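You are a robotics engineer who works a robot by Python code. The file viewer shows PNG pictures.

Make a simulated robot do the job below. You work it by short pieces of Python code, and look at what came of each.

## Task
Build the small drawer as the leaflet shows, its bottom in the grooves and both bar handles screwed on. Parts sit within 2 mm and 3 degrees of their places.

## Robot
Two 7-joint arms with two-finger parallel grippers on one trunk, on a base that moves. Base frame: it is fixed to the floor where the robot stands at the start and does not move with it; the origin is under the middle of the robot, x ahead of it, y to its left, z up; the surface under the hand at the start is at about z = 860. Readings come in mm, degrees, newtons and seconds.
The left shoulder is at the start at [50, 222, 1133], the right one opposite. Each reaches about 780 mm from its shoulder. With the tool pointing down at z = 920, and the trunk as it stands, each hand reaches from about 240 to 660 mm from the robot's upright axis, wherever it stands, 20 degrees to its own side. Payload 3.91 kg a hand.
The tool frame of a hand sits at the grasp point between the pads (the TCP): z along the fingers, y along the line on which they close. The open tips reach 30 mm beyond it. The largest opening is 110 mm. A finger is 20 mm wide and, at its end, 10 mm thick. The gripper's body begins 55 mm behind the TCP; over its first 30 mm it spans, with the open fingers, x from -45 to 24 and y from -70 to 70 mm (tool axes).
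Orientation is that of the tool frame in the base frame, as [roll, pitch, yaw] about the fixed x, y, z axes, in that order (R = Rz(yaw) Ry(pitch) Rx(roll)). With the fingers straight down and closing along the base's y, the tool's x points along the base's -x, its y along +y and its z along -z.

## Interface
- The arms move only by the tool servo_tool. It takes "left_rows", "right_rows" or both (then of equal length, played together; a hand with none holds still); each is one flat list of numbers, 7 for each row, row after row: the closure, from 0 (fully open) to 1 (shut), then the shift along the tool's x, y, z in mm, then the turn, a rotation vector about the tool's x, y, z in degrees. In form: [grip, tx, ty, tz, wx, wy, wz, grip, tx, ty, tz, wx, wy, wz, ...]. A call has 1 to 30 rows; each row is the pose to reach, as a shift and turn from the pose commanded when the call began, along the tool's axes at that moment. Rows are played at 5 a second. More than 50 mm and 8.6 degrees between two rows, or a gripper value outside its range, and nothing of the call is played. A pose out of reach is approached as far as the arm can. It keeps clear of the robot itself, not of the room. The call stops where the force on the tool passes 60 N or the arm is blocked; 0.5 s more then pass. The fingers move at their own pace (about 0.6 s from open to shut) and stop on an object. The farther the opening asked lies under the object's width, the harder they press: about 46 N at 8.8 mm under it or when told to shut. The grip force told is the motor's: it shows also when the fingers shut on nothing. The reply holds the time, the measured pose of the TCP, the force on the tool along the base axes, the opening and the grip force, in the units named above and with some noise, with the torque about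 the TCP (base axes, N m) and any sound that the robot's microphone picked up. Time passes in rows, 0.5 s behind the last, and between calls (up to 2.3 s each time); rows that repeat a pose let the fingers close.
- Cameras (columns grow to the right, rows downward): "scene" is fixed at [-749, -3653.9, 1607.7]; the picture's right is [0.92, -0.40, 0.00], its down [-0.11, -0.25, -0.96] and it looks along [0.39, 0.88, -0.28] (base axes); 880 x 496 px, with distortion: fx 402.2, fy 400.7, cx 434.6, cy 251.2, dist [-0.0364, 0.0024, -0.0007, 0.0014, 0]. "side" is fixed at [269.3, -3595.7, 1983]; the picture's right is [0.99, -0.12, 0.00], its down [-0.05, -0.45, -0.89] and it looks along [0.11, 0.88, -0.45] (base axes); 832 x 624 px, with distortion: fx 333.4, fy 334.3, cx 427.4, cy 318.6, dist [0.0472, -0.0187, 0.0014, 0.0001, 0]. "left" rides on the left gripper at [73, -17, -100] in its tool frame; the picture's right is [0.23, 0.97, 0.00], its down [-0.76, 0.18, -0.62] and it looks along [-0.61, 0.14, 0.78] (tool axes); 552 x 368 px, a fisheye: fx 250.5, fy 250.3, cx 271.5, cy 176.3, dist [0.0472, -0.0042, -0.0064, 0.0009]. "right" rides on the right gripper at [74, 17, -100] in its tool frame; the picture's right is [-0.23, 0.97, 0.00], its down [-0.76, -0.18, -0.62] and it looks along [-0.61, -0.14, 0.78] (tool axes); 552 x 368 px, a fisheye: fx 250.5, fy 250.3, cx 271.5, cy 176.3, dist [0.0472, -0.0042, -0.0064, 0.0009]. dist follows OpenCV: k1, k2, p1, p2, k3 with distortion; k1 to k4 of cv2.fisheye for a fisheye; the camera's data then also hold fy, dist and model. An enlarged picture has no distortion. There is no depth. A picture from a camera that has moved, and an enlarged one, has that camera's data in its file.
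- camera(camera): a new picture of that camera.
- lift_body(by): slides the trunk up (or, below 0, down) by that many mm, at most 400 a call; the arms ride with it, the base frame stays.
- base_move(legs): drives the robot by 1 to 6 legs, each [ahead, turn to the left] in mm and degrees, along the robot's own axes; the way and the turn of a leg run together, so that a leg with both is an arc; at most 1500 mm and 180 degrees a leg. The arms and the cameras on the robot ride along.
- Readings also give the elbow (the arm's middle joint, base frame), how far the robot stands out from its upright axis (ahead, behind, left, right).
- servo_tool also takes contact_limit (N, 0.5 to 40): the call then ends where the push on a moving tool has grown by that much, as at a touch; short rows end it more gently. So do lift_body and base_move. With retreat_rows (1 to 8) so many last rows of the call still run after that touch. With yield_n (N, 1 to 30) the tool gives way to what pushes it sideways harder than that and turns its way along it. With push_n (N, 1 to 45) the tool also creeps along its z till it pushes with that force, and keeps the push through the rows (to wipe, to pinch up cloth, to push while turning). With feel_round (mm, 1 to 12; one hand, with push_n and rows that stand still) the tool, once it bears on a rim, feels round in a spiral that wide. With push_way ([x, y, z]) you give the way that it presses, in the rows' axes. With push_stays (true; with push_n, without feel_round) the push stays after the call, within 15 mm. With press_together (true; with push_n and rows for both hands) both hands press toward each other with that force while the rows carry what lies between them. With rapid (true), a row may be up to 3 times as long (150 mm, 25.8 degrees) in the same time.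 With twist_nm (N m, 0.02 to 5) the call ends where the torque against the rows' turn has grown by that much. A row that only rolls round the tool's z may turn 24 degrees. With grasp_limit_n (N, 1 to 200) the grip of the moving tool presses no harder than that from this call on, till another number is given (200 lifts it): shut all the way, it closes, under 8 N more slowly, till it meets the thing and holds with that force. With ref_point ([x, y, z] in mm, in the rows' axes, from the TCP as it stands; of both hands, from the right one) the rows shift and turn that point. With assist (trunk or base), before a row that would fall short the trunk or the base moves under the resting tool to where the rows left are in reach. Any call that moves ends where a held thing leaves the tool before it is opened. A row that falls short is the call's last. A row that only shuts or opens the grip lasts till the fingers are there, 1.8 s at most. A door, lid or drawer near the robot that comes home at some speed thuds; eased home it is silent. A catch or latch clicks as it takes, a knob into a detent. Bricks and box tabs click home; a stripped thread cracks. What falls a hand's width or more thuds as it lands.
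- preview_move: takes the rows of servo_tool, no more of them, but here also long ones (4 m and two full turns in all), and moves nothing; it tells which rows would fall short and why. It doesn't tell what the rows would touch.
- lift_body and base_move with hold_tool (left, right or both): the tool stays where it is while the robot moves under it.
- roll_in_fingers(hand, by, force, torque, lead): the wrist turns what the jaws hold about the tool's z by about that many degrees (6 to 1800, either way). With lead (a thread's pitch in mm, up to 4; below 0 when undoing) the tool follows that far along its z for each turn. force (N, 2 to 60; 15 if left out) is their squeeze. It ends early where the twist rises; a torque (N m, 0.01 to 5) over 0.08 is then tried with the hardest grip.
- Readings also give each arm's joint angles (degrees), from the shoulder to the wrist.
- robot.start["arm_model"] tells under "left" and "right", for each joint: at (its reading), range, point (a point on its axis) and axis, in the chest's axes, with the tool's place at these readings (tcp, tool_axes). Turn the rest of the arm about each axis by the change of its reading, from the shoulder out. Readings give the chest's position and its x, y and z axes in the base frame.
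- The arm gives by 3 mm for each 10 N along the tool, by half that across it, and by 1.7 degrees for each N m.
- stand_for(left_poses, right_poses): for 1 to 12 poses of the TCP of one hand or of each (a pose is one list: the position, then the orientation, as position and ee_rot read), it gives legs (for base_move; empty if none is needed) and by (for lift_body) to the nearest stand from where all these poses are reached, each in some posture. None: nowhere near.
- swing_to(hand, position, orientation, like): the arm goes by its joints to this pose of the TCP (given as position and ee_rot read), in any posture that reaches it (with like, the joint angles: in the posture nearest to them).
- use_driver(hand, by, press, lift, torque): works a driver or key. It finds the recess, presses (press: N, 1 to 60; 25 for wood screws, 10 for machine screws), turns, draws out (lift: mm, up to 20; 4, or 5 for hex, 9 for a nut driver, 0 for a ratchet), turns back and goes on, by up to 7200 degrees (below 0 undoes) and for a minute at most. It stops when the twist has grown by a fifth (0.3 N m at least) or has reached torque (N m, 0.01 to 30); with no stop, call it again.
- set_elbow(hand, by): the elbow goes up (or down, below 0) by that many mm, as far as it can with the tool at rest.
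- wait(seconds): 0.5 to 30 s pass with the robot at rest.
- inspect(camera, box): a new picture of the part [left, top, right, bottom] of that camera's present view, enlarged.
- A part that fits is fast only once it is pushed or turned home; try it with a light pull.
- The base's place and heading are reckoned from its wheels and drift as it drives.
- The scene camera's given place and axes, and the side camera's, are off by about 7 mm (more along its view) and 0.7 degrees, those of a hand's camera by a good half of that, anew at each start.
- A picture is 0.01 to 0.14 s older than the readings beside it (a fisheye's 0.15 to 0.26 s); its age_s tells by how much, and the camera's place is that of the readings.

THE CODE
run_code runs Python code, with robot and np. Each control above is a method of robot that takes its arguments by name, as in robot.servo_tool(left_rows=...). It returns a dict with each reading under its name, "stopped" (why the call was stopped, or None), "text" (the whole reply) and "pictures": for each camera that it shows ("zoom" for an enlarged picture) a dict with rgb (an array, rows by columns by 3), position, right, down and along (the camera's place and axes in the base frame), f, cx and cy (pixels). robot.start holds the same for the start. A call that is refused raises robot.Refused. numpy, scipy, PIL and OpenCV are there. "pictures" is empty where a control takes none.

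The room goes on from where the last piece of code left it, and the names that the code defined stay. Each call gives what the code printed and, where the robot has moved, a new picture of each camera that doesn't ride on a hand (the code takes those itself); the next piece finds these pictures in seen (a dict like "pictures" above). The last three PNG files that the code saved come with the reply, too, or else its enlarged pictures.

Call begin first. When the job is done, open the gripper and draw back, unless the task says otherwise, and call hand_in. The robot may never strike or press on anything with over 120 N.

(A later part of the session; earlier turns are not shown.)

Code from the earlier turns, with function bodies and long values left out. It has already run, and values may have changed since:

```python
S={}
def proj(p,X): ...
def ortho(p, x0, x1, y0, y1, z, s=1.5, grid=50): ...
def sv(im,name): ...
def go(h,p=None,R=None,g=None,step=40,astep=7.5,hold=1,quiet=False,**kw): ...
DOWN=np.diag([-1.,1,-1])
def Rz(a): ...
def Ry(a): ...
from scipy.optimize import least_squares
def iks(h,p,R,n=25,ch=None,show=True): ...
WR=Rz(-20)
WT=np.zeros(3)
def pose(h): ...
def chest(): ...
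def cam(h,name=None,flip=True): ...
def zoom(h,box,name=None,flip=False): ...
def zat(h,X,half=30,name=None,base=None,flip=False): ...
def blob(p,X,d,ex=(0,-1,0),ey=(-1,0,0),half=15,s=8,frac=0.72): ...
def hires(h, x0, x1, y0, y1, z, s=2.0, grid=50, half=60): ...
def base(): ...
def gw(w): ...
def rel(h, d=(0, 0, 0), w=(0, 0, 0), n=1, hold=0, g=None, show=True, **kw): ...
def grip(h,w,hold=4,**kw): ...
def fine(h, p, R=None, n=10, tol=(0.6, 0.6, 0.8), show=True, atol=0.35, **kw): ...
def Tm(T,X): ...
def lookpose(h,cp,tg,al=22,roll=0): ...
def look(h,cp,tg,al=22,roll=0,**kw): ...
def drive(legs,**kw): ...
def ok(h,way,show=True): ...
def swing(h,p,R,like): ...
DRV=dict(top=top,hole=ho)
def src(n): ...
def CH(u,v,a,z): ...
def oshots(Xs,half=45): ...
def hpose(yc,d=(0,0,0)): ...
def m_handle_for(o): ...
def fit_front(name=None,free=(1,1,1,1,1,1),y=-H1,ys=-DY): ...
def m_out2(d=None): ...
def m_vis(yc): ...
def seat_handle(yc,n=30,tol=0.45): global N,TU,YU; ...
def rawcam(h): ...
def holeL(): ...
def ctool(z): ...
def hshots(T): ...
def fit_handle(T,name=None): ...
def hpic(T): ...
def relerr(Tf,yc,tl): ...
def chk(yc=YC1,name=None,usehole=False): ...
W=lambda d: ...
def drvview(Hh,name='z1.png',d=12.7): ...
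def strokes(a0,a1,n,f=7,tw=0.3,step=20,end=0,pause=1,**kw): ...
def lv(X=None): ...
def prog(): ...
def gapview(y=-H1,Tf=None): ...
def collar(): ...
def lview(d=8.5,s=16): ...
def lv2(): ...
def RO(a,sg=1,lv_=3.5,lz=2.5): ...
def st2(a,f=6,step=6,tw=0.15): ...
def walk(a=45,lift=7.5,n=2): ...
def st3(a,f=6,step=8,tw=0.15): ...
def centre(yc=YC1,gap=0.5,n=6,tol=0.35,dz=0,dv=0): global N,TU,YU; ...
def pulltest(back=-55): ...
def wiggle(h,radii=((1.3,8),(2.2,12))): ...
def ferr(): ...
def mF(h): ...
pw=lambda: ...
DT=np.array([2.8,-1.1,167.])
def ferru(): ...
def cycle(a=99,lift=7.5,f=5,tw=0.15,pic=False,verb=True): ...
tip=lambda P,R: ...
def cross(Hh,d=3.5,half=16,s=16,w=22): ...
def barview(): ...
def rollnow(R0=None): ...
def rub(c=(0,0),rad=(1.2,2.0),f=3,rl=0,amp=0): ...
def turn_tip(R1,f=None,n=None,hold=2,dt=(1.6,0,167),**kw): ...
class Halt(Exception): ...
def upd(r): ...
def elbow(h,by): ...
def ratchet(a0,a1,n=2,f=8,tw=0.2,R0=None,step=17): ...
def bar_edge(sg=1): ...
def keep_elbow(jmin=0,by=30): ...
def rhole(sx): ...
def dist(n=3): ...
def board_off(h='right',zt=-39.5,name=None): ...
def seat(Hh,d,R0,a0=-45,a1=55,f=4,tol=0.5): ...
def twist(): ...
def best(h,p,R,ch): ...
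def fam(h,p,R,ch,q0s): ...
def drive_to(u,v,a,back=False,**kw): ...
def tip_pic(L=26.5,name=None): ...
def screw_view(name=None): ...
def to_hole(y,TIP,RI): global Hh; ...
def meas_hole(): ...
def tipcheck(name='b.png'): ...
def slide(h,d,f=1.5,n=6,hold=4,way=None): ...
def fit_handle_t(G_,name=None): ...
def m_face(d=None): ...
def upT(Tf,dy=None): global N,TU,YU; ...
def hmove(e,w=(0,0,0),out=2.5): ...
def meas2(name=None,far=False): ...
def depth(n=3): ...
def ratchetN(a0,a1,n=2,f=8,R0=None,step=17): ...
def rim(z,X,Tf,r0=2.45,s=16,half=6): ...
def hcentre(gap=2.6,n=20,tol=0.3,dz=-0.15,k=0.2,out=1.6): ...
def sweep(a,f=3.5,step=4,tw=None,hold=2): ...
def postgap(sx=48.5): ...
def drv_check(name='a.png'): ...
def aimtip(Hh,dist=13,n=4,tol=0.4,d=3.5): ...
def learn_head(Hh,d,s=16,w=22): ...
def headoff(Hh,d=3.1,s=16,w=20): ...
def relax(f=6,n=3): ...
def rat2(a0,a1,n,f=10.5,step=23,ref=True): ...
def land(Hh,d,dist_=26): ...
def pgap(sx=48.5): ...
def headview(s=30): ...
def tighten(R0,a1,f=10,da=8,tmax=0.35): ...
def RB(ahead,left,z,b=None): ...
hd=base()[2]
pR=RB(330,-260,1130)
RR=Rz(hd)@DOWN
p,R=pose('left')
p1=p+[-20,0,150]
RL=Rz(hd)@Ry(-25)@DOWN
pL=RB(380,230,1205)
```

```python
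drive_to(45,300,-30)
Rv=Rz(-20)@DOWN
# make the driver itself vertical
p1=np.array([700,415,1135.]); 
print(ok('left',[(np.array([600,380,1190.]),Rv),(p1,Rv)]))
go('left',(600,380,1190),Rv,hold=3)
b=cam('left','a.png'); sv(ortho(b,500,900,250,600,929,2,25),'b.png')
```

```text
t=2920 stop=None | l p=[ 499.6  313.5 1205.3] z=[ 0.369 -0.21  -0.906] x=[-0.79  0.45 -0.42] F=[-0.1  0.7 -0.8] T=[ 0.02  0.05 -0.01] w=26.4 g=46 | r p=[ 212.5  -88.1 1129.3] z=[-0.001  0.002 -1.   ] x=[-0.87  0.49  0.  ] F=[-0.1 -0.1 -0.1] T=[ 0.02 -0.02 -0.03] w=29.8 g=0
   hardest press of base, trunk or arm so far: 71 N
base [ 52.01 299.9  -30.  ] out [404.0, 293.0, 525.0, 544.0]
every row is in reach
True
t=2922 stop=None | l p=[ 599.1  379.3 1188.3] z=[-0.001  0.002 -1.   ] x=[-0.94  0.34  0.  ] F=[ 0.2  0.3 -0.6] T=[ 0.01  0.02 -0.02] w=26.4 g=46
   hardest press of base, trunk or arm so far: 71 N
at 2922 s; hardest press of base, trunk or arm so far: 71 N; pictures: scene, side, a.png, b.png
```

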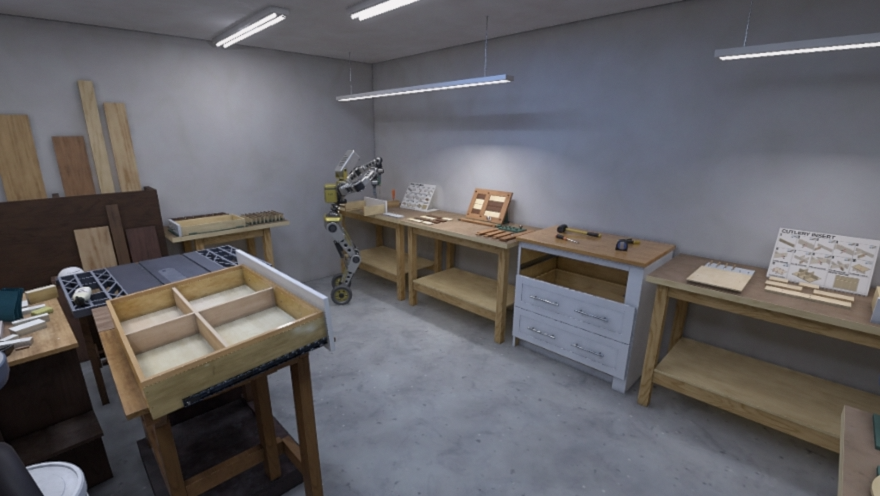

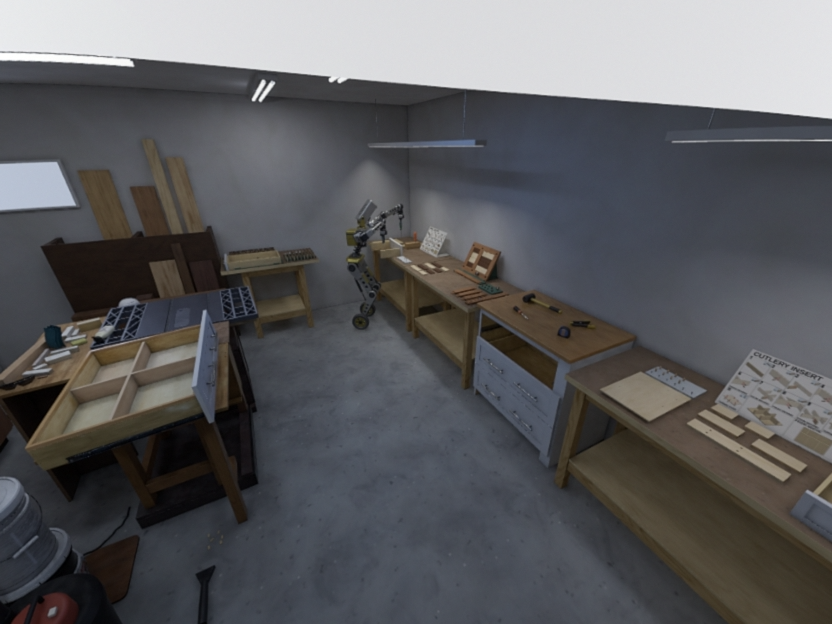

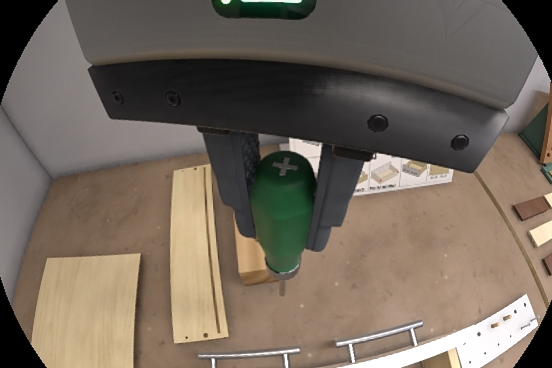

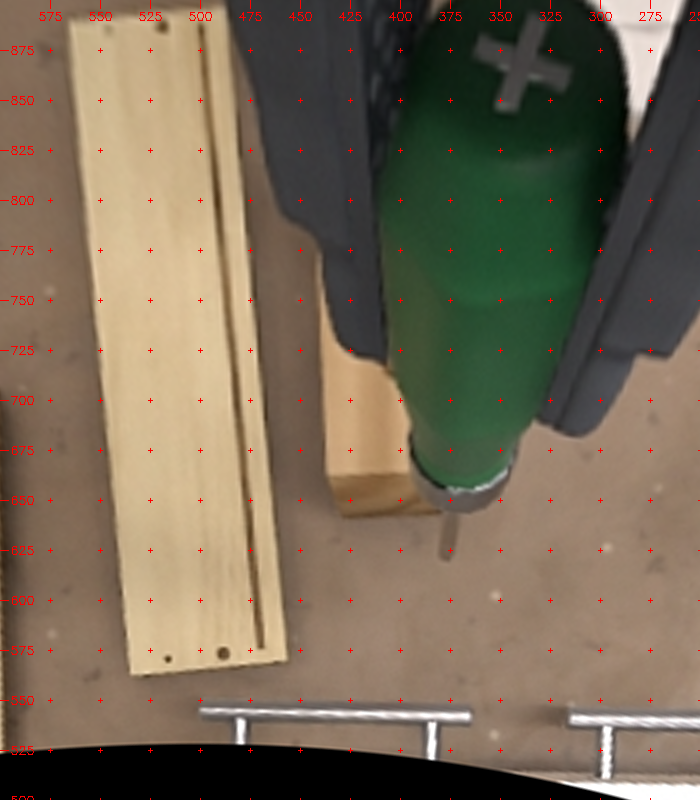

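```python
zd=DT/np.linalg.norm(DT)
Rv=Rz(-20)@DOWN@Ry(-0.6)
print(Rv@DT)
go('left',tip(np.array([722,428,975.]),Rv),Rv,hold=1,quiet=True); go('left',tip(np.array([724,428,950.]),Rv),Rv,hold=3)
z=zat('left',np.array([716,410,929]),50,'a.png',flip=True)
sv(ortho(z,670,770,360,460,928.5,7,10),'b.png')
print(blob(z,np.array([716,405,928.5]),8,half=25)[:2])
```

```text
[  -1.36   -0.67 -167.02]
t=2924 stop=None | l p=[ 726.6  428.8 1117.3] z=[ 0.007 -0.006 -1.   ] x=[-0.94  0.34 -0.01] F=[ 0.4  0.8 -1.2] T=[-0.   -0.01  0.01] w=26.4 g=46
   hardest press of base, trunk or arm so far: 71 N
(None, None)
at 2924 s; hardest press of base, trunk or arm so far: 71 N; pictures: scene, side, a.png, b.png
```

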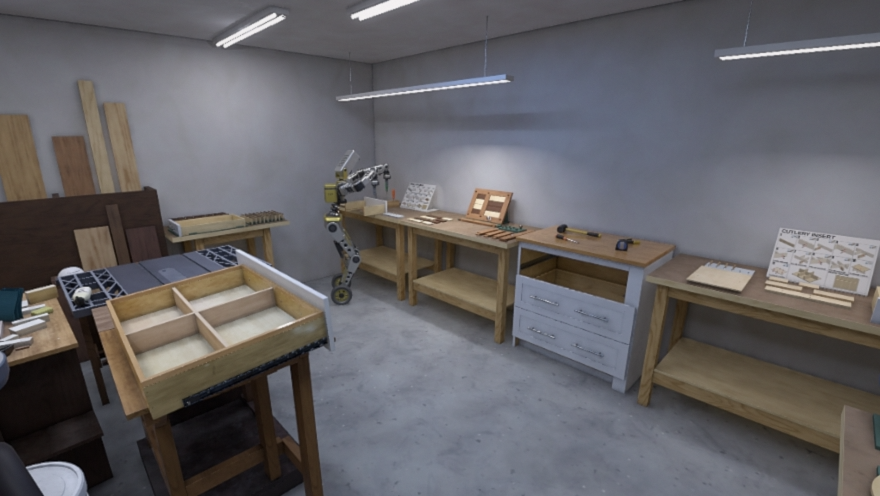

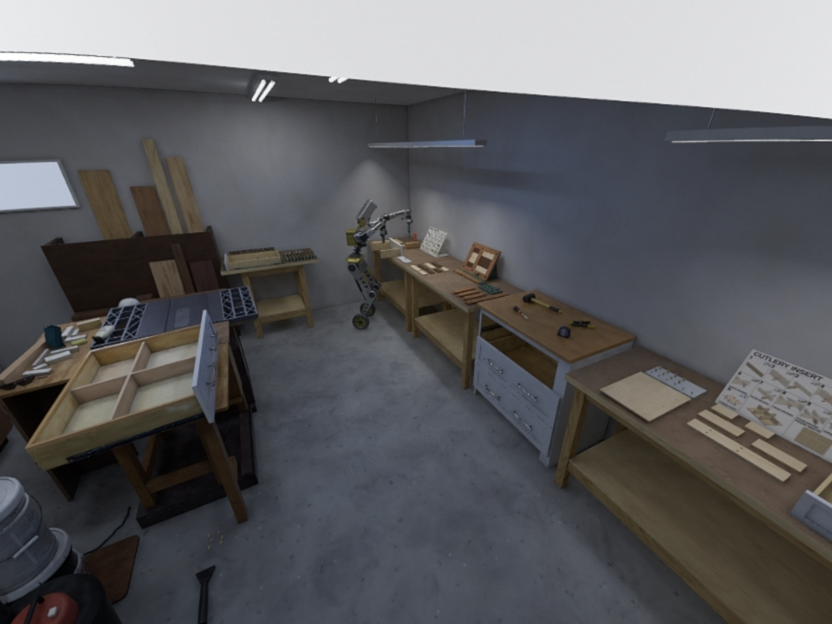

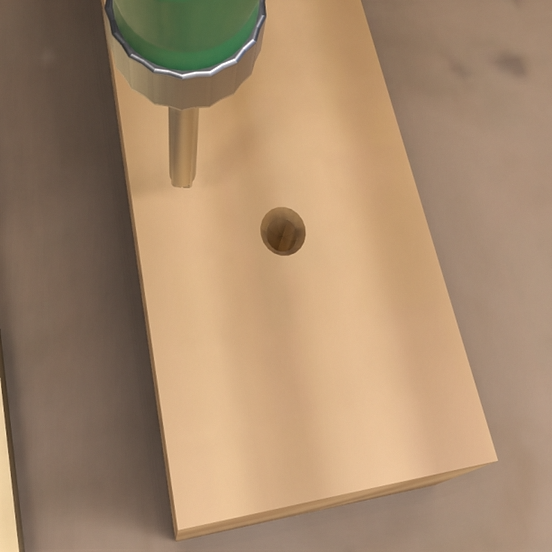

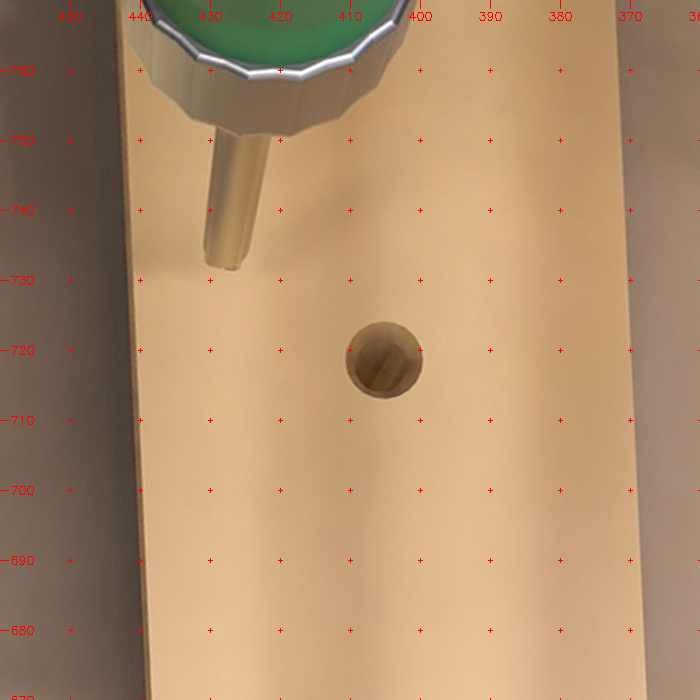

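```python
X=np.array([718.6,405.2,928.5])
fine('left',tip(X+[0,0,4],Rv),Rv,tol=(0.7,0.7,1.2))
z=zat('left',X,20); a=ortho(z,X[0]-12,X[0]+12,X[1]-12,X[1]+12,928.5,16,0)
r=rel('left',(0,0,-15),n=5,hold=1,contact_limit=3)
z=zat('left',X,20); b=ortho(z,X[0]-12,X[0]+12,X[1]-12,X[1]+12,928.5,16,0); sv(np.hstack([a,b]),'a.png')
if not r['stopped']:
    r=rel('left',(0,0,-58),n=14,hold=1,contact_limit=4)
print(Tm(pose('left'),DT))
```

```text
tries 0 t=2924 stop=None | l p=[ 719.9  405.5 1099.3] z=[ 0.009 -0.005 -1.   ] x=[-0.94  0.34 -0.01] F=[-0.2 -0.  -0.4] T=[-0.04 -0.01 -0.01] w=26.4 g=46
   hardest press of base, trunk or arm so far: 71 N
t=2926 stop=None | l p=[ 719.5  405.  1084.7] z=[ 0.002 -0.01  -1.   ] x=[-0.94  0.34 -0.01] F=[-0.9  0.3 -0.3] T=[-0.07  0.24 -0.02] w=26.4 g=46
   hardest press of base, trunk or arm so far: 71 N
t=2929 stop= 15 (left hand): the force on the tool changed by as much as was asked | l p=[ 720.   406.1 1033. ] z=[ 0.003 -0.012 -1.   ] x=[-0.94  0.34 -0.01] F=[-0.6 -0.3 -0.3] T=[-0.04  0.1  -0.02] w=26.4 g=46
   hardest press of base, trunk or arm so far: 71 N
[717.52 404.01 866.01]
at 2929 s; hardest press of base, trunk or arm so far: 71 N; pictures: scene, side, a.png
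```

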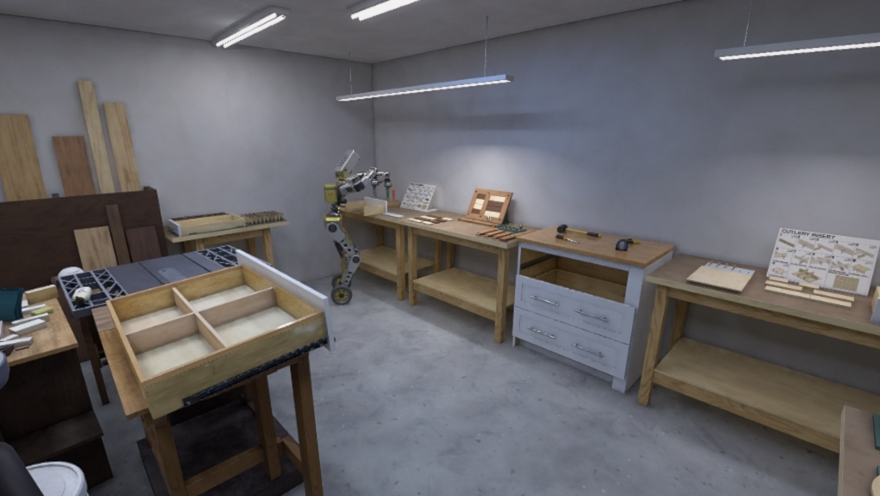

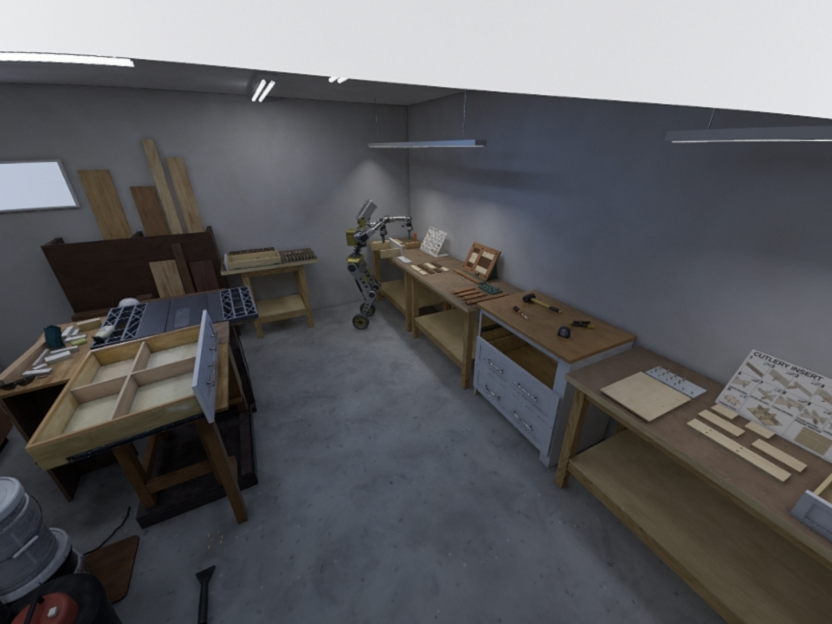

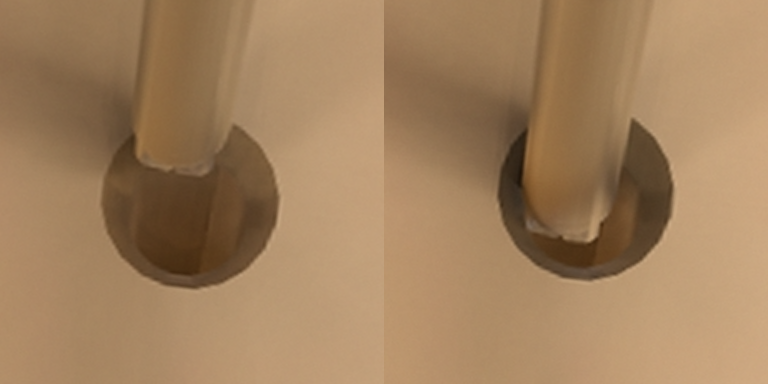

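```python
grip('left',46,show=False); DRV['hole2']=X.copy(); DRV['grip2']=pose('left'); DRV['base2']=base()
rel('left',(0,0,40),n=3,show=False); rel('left',(0,0,60),n=2,hold=1)
cam('left','a.png')
p,R=lookpose('left',(420,560,1290),(570,700,860),al=20); print(p,ok('left',[(np.array([600,450,1170.]),Rv),(p,R)]))
go('left',(600,450,1170),Rv,hold=0,quiet=True); look('left',(420,560,1290),(570,700,860),al=20)
cam('left','b.png'); sv(hires('left',330,980,440,1000,879,s=1.3,grid=50,half=80),'c.png')
```

```text
t=2933 stop=None | l p=[ 721.8  405.1 1133.2] z=[ 0.003 -0.012 -1.   ] x=[-0.94  0.34 -0.01] F=[0.9 0.  0.5] T=[0.02 0.02 0.01] w=45.7 g=0
   hardest press of base, trunk or arm so far: 71 N
left hand would fall short: row 2 (row 2: joint 1, 6 at its end (1 is at the shoulder); short by 147.0 mm and 41.0 degrees; another posture of the arm reaches the last po
[ 468.54  628.56 1197.47] False
short left
at 2935 s; hardest press of base, trunk or arm so far: 71 N; pictures: scene, side, a.png, b.png, c.png
```

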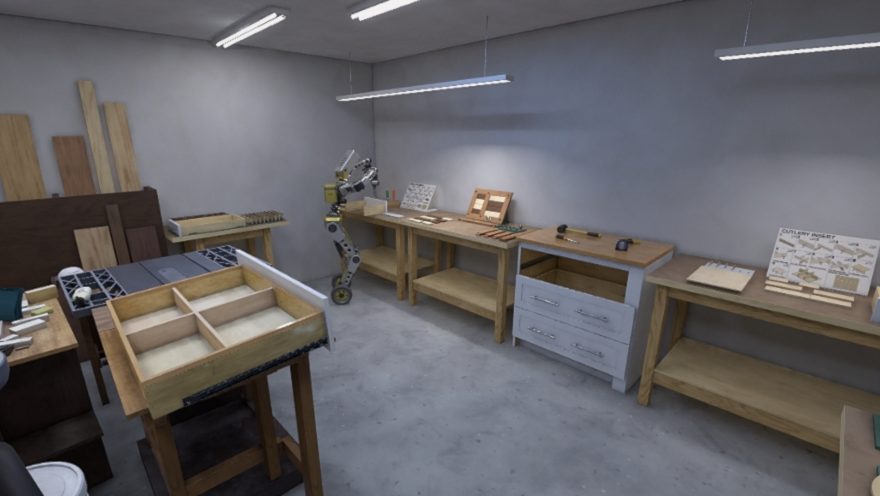

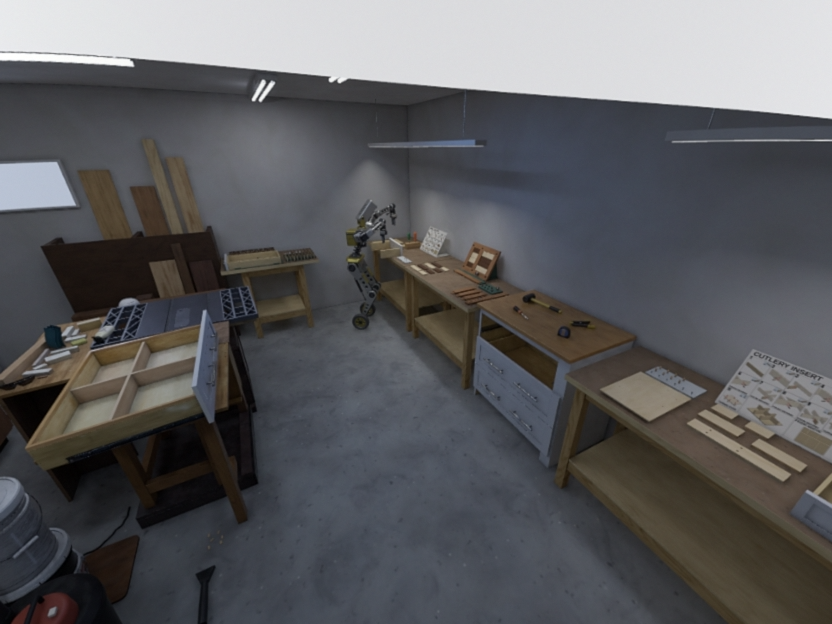

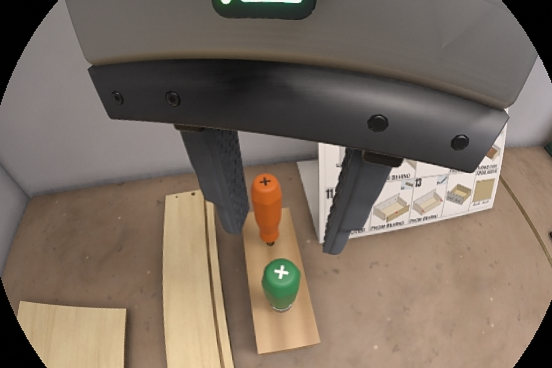

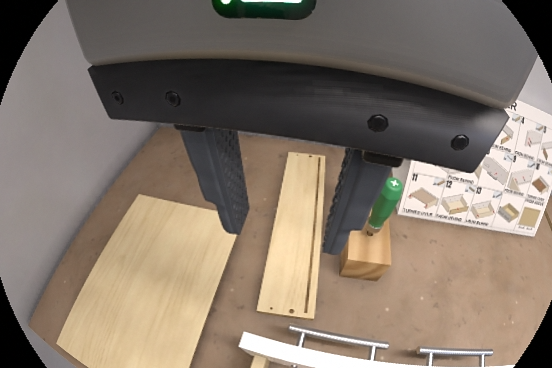

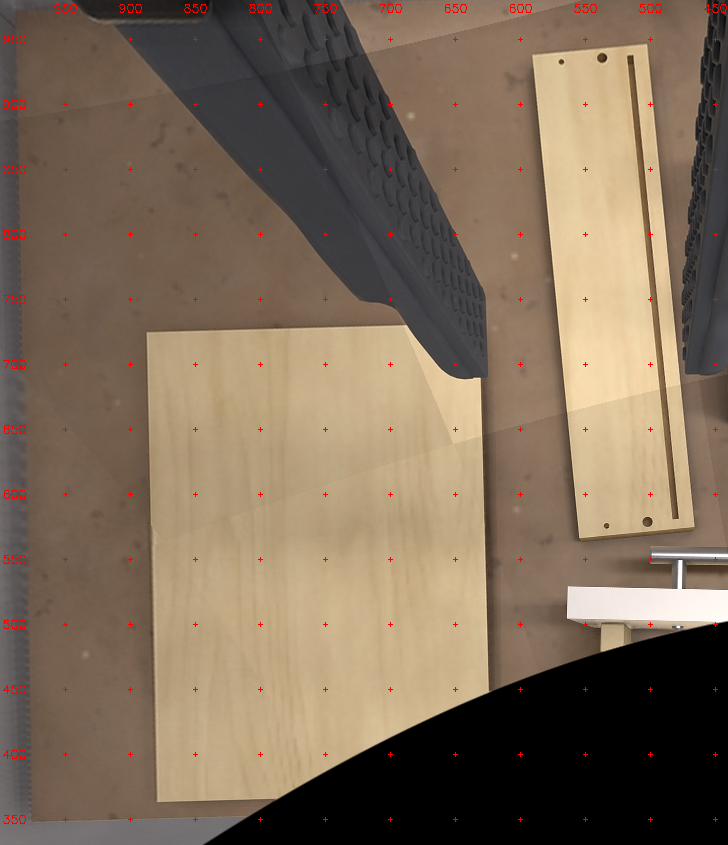

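```python
hd=base()[2]; pL=RB(380,200,1170); RL=Rz(hd)@Ry(-30)@DOWN
print(ok('left',[(pL,RL)])); go('left',pL,RL); print(S['left_joint angles'],S['stands out'])
drive([[-80,0]])
drive_to(-140,590,0,back=True)
```

```text
every row is in reach
True
t=2937 stop=None | l p=[ 482.1  284.  1169.8] z=[ 0.43  -0.25  -0.868] x=[-0.75  0.43 -0.5 ] F=[0.3 0.6 0.3] T=[ 0.02  0.02 -0.02] w=45.7 g=0
   hardest press of base, trunk or arm so far: 71 N
[147.7, 54.8, -112.0, 125.5, 103.7, -82.0, 66.6] [405.0, 293.0, 521.0, 545.0]
t=2938 stop=None | l p=[ 414.1  322.2 1169.8] z=[ 0.429 -0.252 -0.868] x=[-0.75  0.43 -0.5 ] F=[-0.1  0.  -0.2] T=[-0.02  0.02  0.01] w=45.7 g=0 | r p=[ 143.4  -48.9 1128.9] z=[ 0.     0.004 -1.   ] x=[-0.87  0.49  0.  ] F=[ 0.1 -0.   0. ] T=[ 0.05  0.03 -0.01] w=29.8 g=0
   hardest press of base, trunk or arm so far: 71 N
base [-14.78 336.55 -30.1 ] out [405.0, 293.0, 521.0, 545.0]
t=2948 stop= the robot was blocked (the scanner: something stands in an arm's way) | l p=[ 286.8  639.5 1170. ] z=[ 0.459 -0.187 -0.869] x=[-0.81  0.32 -0.5 ] F=[-0.2  0.2  0.3] T=[-0.01  0.01  0.  ] w=45.7 g=0 | r p=[  69.8  235.3 1129.9] z=[-0.     0.004 -1.   ] x=[-0.93  0.36  0.  ] F=[0.3 0.8 0. ] T=[-0.01 -0.02  0.04] w=29.8 g=0
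   hardest press of base, trunk or arm so far: 71 N
base [-143.08  593.96  -21.8 ] out [406.0, 293.0, 521.0, 545.0]
at 2948 s; hardest press of base, trunk or arm so far: 71 N; pictures: scene, side
```

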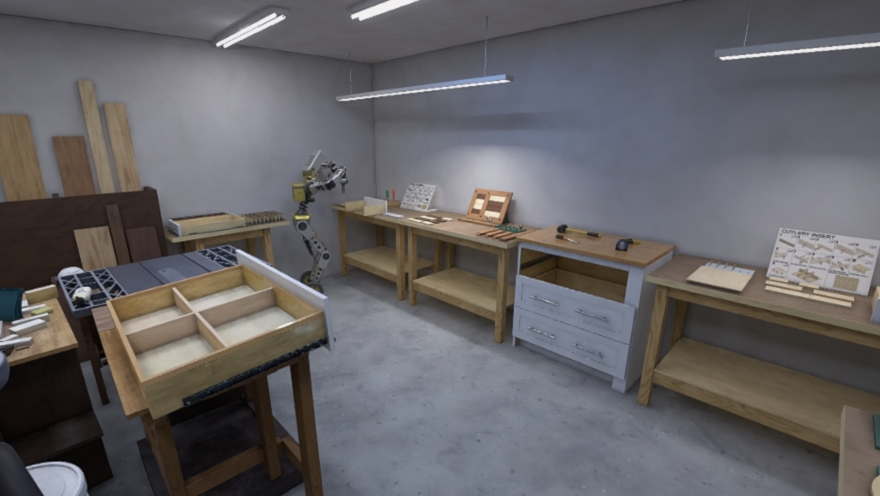

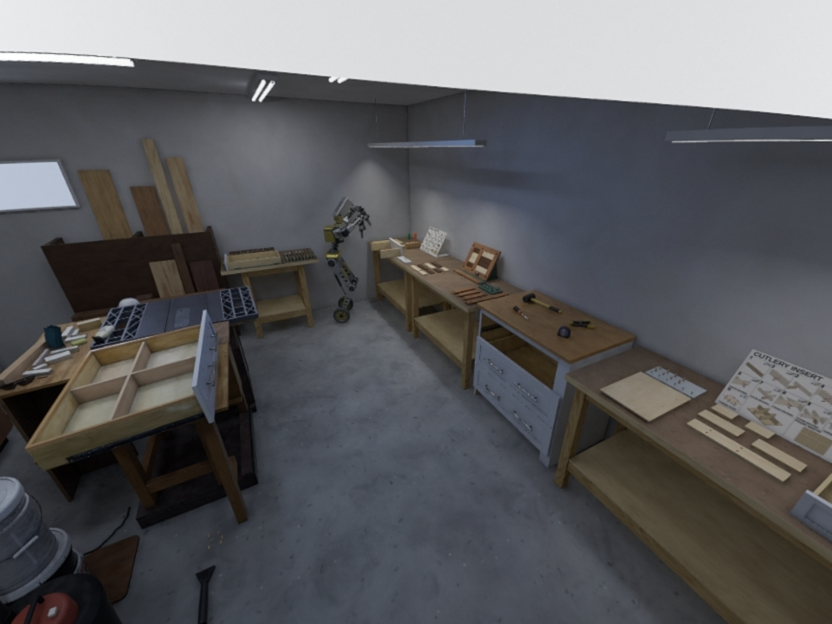

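```python
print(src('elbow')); print([k for k in S if 'elbow' in k]); 
def elb(h): return np.round(WR@np.array(S[h+'_elbow'],float)+WT)
print(elb('left'),elb('right'))
drive([[0,-25]]); print(elb('left'))
hd=base()[2]
def HZ(yaw,up=1,pitch=0):
    z=Rz(yaw)@Ry(pitch)@np.array([1.,0,0]); y=Rz(yaw)@Ry(pitch)@np.array([0,0,1.*up]); return np.stack([np.cross(y,z),y,z],1)
for up in (1,-1):
    print('up',up); iks('left',(385,752,878),HZ(0,up),n=12,ch=CH(-140,590,0,1146))
```

```text
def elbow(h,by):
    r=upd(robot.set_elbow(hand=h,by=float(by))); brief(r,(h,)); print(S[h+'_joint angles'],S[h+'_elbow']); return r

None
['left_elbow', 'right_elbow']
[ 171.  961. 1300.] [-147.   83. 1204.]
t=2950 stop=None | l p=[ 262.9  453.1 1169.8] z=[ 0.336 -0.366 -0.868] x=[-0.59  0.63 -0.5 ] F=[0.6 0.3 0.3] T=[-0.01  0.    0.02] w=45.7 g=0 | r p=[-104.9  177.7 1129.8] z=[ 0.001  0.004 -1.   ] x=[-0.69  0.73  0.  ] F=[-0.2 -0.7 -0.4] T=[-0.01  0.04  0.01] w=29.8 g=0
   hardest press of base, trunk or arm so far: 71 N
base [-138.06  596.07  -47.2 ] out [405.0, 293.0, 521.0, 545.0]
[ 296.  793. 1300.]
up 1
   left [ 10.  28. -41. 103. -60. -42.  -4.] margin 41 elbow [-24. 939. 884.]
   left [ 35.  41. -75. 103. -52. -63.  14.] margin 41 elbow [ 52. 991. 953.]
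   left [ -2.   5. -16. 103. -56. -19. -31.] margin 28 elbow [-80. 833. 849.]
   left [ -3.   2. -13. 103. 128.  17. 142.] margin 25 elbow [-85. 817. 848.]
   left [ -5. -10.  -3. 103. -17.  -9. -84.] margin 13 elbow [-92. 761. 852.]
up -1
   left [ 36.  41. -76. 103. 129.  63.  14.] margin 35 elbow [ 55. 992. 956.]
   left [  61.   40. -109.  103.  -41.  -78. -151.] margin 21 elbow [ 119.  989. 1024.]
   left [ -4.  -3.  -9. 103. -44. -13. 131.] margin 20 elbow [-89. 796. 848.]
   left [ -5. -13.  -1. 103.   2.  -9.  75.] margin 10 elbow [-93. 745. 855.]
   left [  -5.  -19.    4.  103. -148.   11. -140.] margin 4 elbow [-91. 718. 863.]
at 2950 s; hardest press of base, trunk or arm so far: 71 N; pictures: scene, side
```

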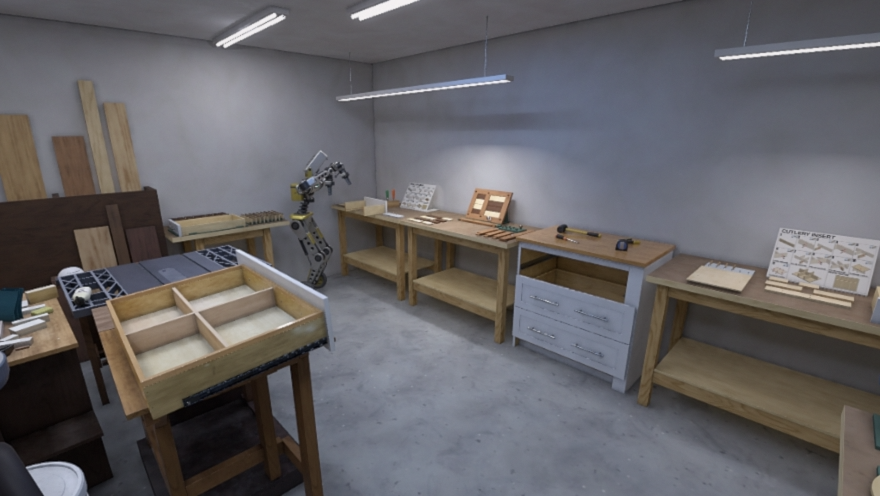

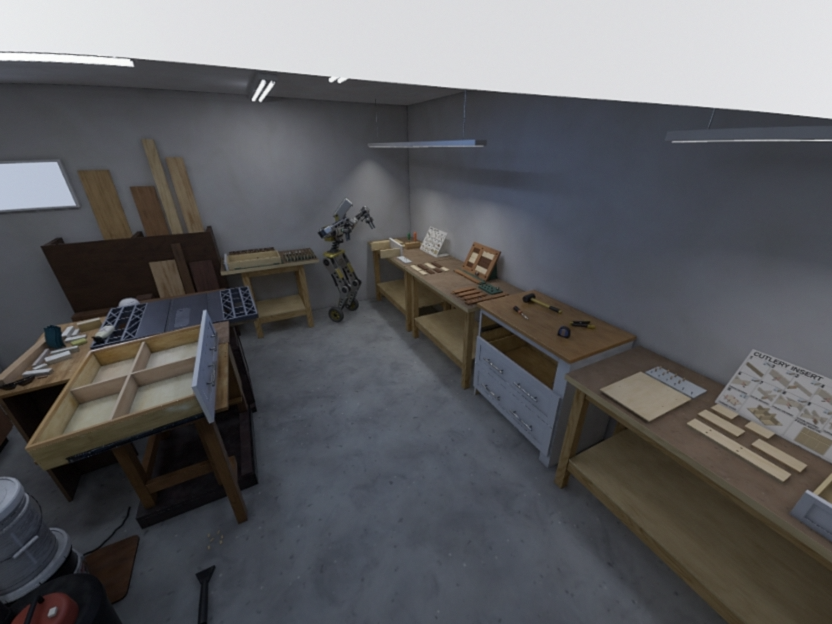

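```python
b=cam('side')
xs=np.arange(-1700,700,4.); ys=np.arange(-300,1200,4.)
im=ortho(b,-1700,700,-300,1200,0,0.35,0)
def unproj(b,px,z):
    f=lambda q:proj(b,np.array([q[0],q[1],z]))[0]-np.array(px)
    return np.round(least_squares(f,[0.,300.]).x)
print('leg foot',unproj(b,(311,326),0),'wheel',unproj(b,(336,323),0))
zz=zoom('side',[280,190,420,340],'a.png')
print('table corner',unproj(b,(317,262),858),unproj(b,(310,250),858), base())
```

```text
leg foot [-603.  483.] wheel [-307.  422.]
table corner [-441.  283.] [-425.  819.] [-138.06  596.07  -47.2 ]
at 2950 s; hardest press of base, trunk or arm so far: 71 N; pictures: a.png
```

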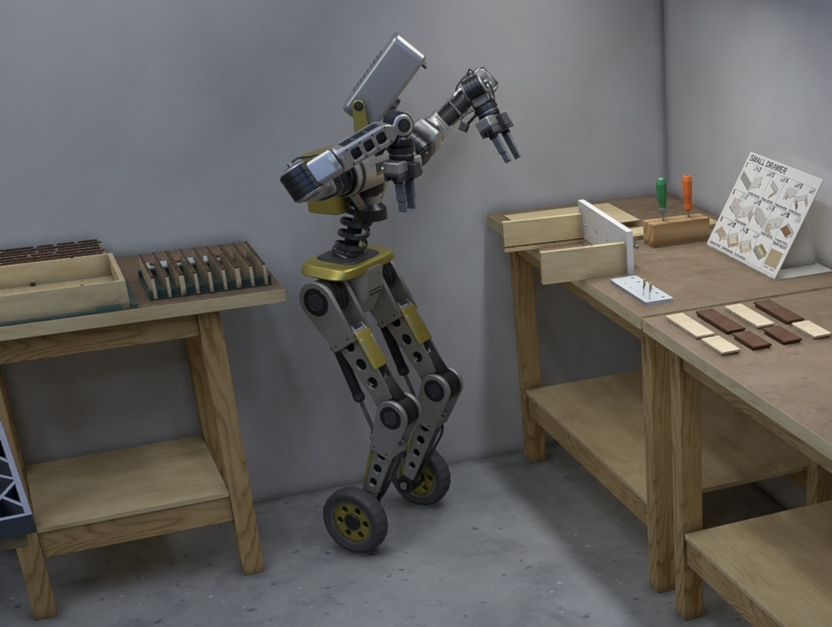

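```python
p,R=pose('right'); print(S['right_joint angles'])
for sg in (1,-1):
    print(sg,ok('right',[(p,Rz(60*sg)@R),(p,Rz(120*sg)@R)]))
R2=Rz(-120)@R
if ok('right',[(p,Rz(-60)@R),(p,R2)],show=False):
    go('right',p,R2,hold=3); b=cam('right','a.png'); sv(ortho(b,-1100,300,-200,1100,858,0.6,100),'b.png')
zs=zoom('scene',[240,190,330,280],'c.png')
```

```text
[112.6, 63.8, -79.6, 118.8, -64.9, 111.1, -119.8]
right hand would fall short: row 1, 2 (row 1: joint 6, 7 at its end (1 is at the shoulder); short by 1.0 mm and 5.0 degrees; another posture of the arm reaches the last p
1 False
every row is in reach
-1 True
t=2954 stop=None | r p=[-105.3  178.1 1128.5] z=[ 0.003  0.001 -1.   ] x=[0.97 0.23 0.  ] F=[ 0.4  0.8 -0.7] T=[-0.03  0.03  0.  ] w=29.8 g=0
   hardest press of base, trunk or arm so far: 71 N
at 2954 s; hardest press of base, trunk or arm so far: 71 N; pictures: scene, side, a.png, b.png, c.png
```

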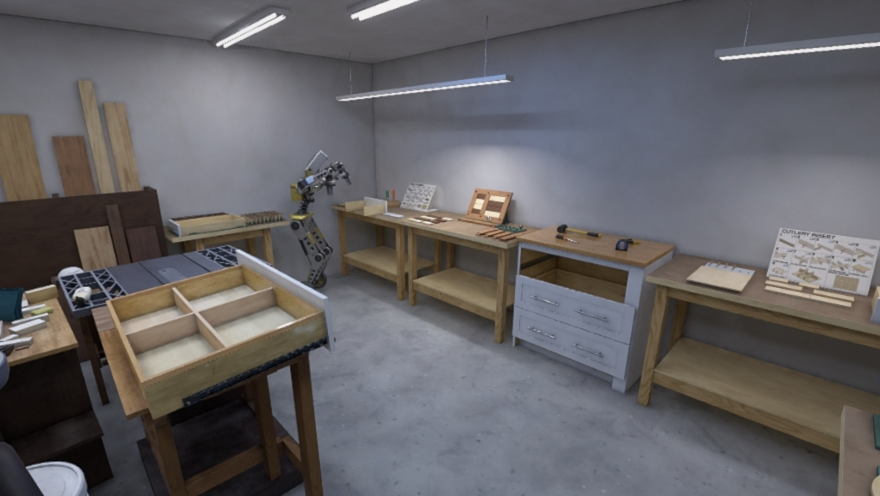

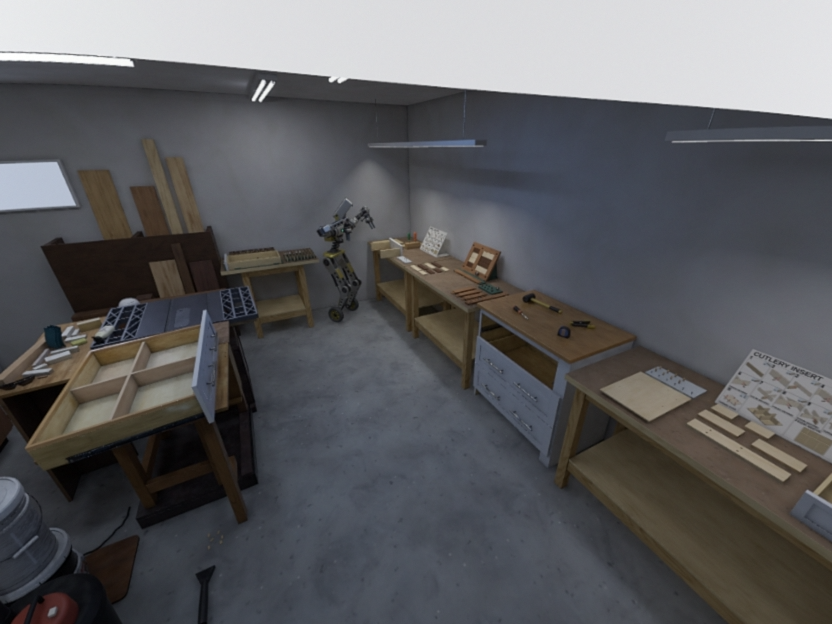

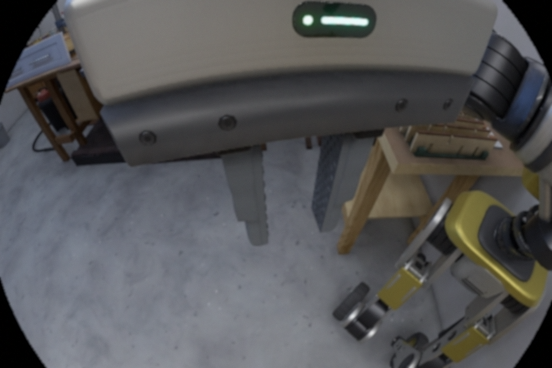

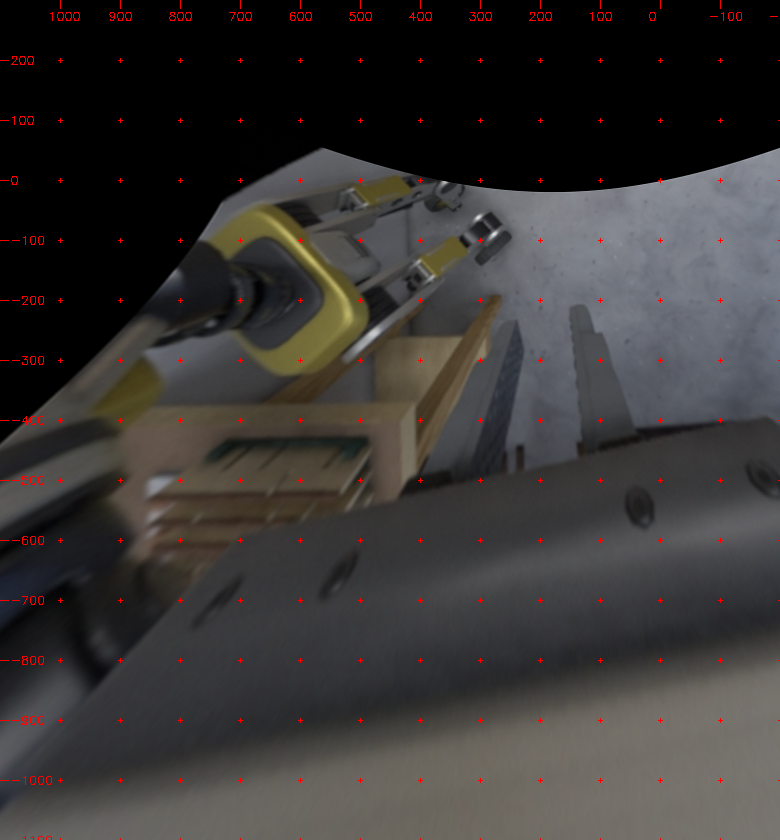

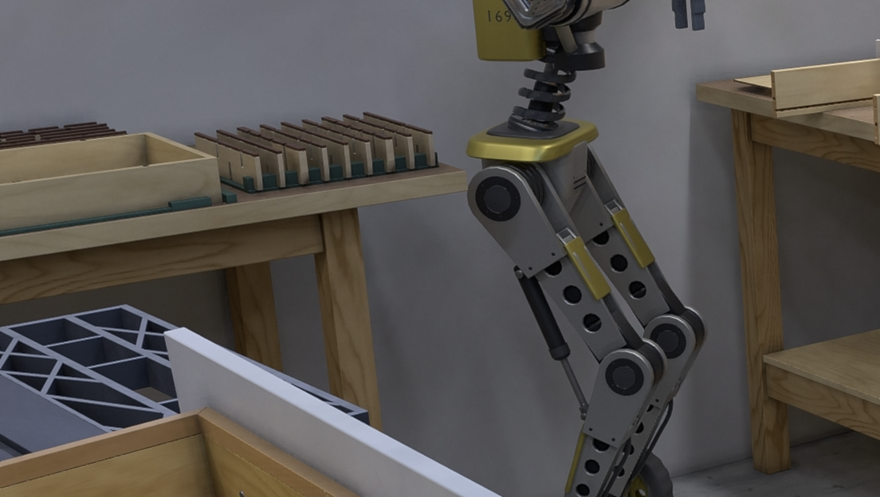

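```python
p,R=pose('right'); go('right',p,Rz(120)@R,quiet=True)
drive([[0,-43],[96,0]])
hd=base()[2]; pL=RB(500,230,1090); RL=HZ(hd,1)
s_=iks('left',pL,RL,n=12)
```

```text
t=2961 stop=None | l p=[  47.2  115.3 1170. ] z=[-0.014 -0.497 -0.868] x=[ 0.02  0.87 -0.5 ] F=[0.2 0.2 0.3] T=[0.   0.   0.02] w=45.7 g=0 | r p=[-409.   173.9 1128.8] z=[-0.002  0.    -1.   ] x=[ 0.01  1.   -0.  ] F=[ 0.1  0.6 -0.3] T=[-0.05  0.01 -0.02] w=29.8 g=0
   hardest press of base, trunk or arm so far: 71 N
base [-141.02  504.03  -91.5 ] out [405.0, 293.0, 521.0, 545.0]
   left [ 14.  26. -10. 134.  -4. -57. -61.] margin 10 elbow [200. 358. 890.]
   left [ 50.  64. -60. 134. -13. -65.  -7.] margin 10 elbow [ 335.  323. 1062.]
at 2961 s; hardest press of base, trunk or arm so far: 71 N; pictures: scene, side
```

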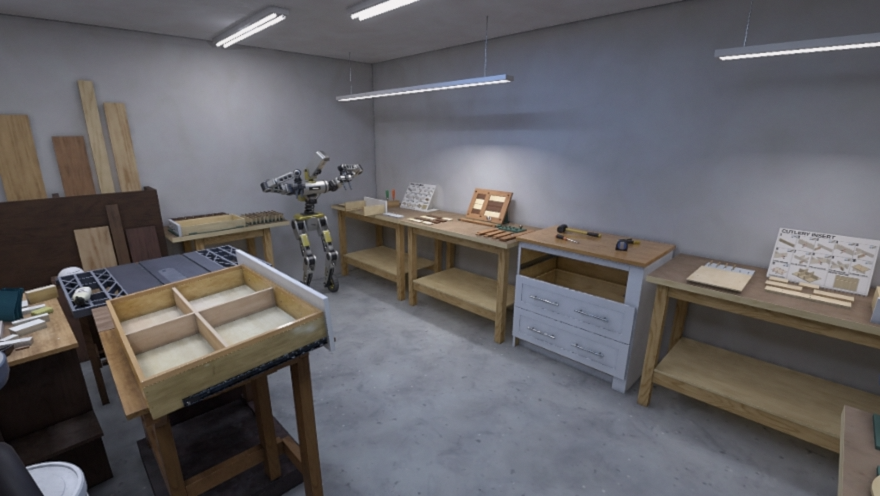

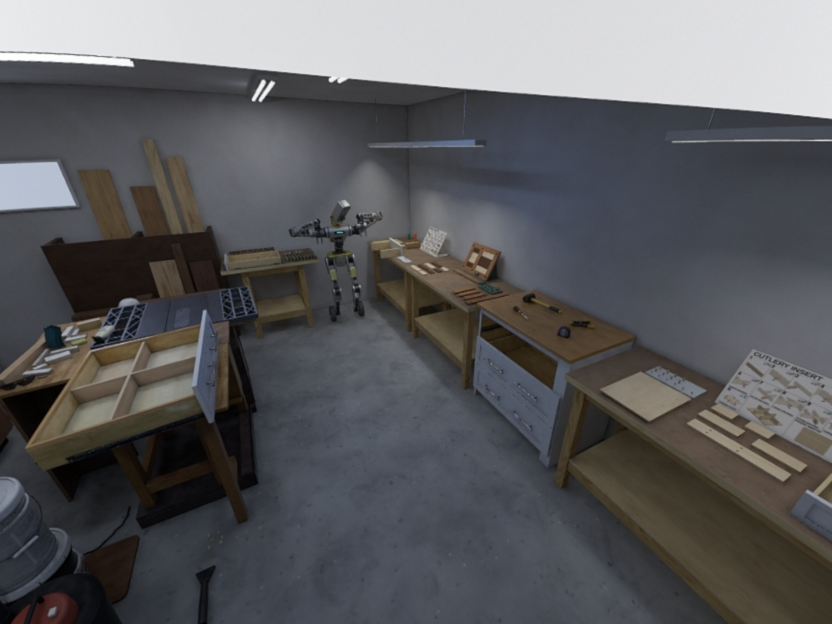

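```python
upd(robot.lift_body(by=75.)); print(chest()[0])
hd=base()[2]; pL=RB(520,220,1110); RL=HZ(hd,1)
s_=iks('left',pL,RL,n=14)
swing('left',pL,RL,[8,12,-8,125,-10,-42,-70]); print(elb('left'))
pR=RB(400,-200,1100); RR=Rz(hd+20)@Ry(-60)@DOWN
s_=iks('right',pR,RR,n=14)
```

```text
[-144.03  500.44 1218.9 ]
   left [  9.  21. -12. 127. -12. -46. -59.] margin 17 elbow [180. 379. 947.]
   left [ 17.  40. -27. 127. -20. -52. -32.] margin 17 elbow [ 260.  356. 1001.]
   left [ 51.  60. -69. 127. -24. -63.   0.] margin 17 elbow [ 322.  308. 1119.]
   left [ 17.  40. -27. 127. 160.  52. 147.] margin 4 elbow [ 258.  357. 1000.]
t=2966 stop=None | l p=[  65.7  -22.7 1110. ] z=[-0.026 -1.     0.002] x=[ 1.   -0.03  0.  ] F=[-0.4 -0.1  0.3] T=[-0.   -0.01 -0.03] w=45.7 g=0
   hardest press of base, trunk or arm so far: 71 N
[66.7, 61.5, -88.4, 126.4, -24.3, -66.3, 9.3]
[ 325.  295. 1159.]
at 2966 s; hardest press of base, trunk or arm so far: 71 N; pictures: scene, side
```

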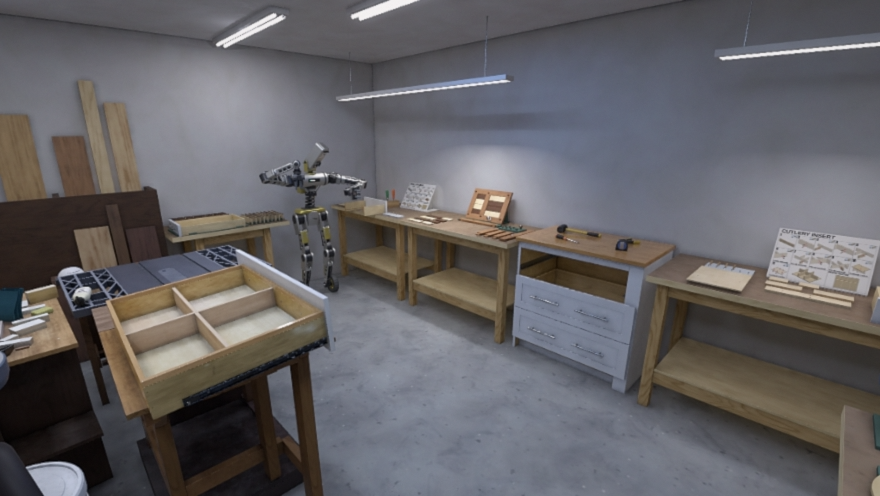

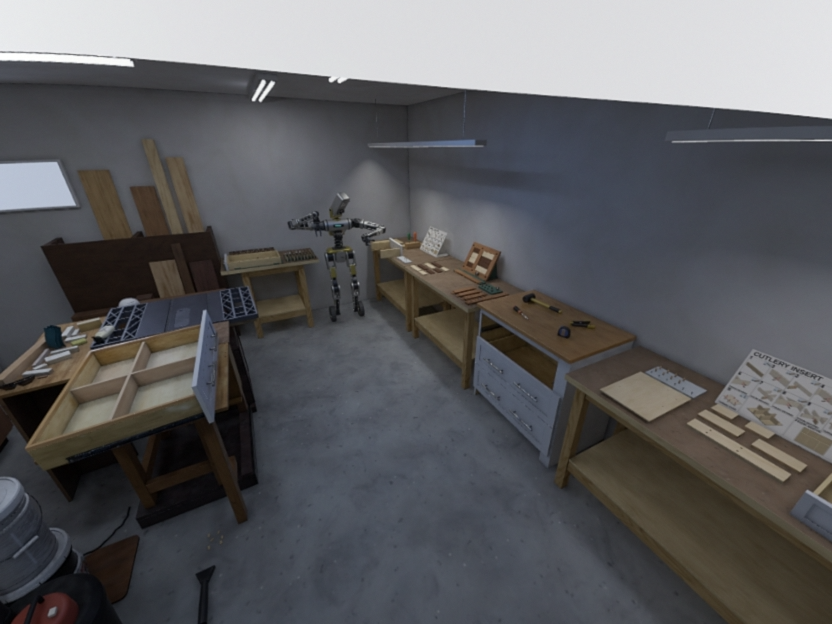

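```python
elbow('left',-170); print(elb('left'),S['stands out'])
pR=RB(440,-180,1150); RR=Rz(hd+25)@Ry(-40)@DOWN
if ok('right',[(pR,RR)]): go('right',pR,RR)
print(S['right_joint angles'],S['stands out'])
```

```text
t=2968 stop=None | l p=[  64.8  -22.4 1110.4] z=[-0.026 -1.     0.   ] x=[ 1.   -0.03  0.  ] F=[ 0.2 -1.   0.3] T=[-0.03 -0.01  0.01] w=45.7 g=0
   hardest press of base, trunk or arm so far: 71 N
[14.5, 36.2, -23.1, 126.5, -18.3, -49.8, -38.0] [106.3, 423.8, 988.1]
[245. 362. 988.] [549.0, 293.0, 462.0, 545.0]
every row is in reach
t=2970 stop=None | r p=[-333.6   68.7 1150.1] z=[ 0.257 -0.592 -0.764] x=[-0.3   0.7  -0.65] F=[-0.4 -0.3  0.3] T=[-0.   -0.03 -0.05] w=29.8 g=0
   hardest press of base, trunk or arm so far: 71 N
[97.3, 64.6, -81.0, 129.8, -104.8, 70.1, -135.4] [549.0, 293.0, 459.0, 544.0]
at 2970 s; hardest press of base, trunk or arm so far: 71 N; pictures: scene, side
```

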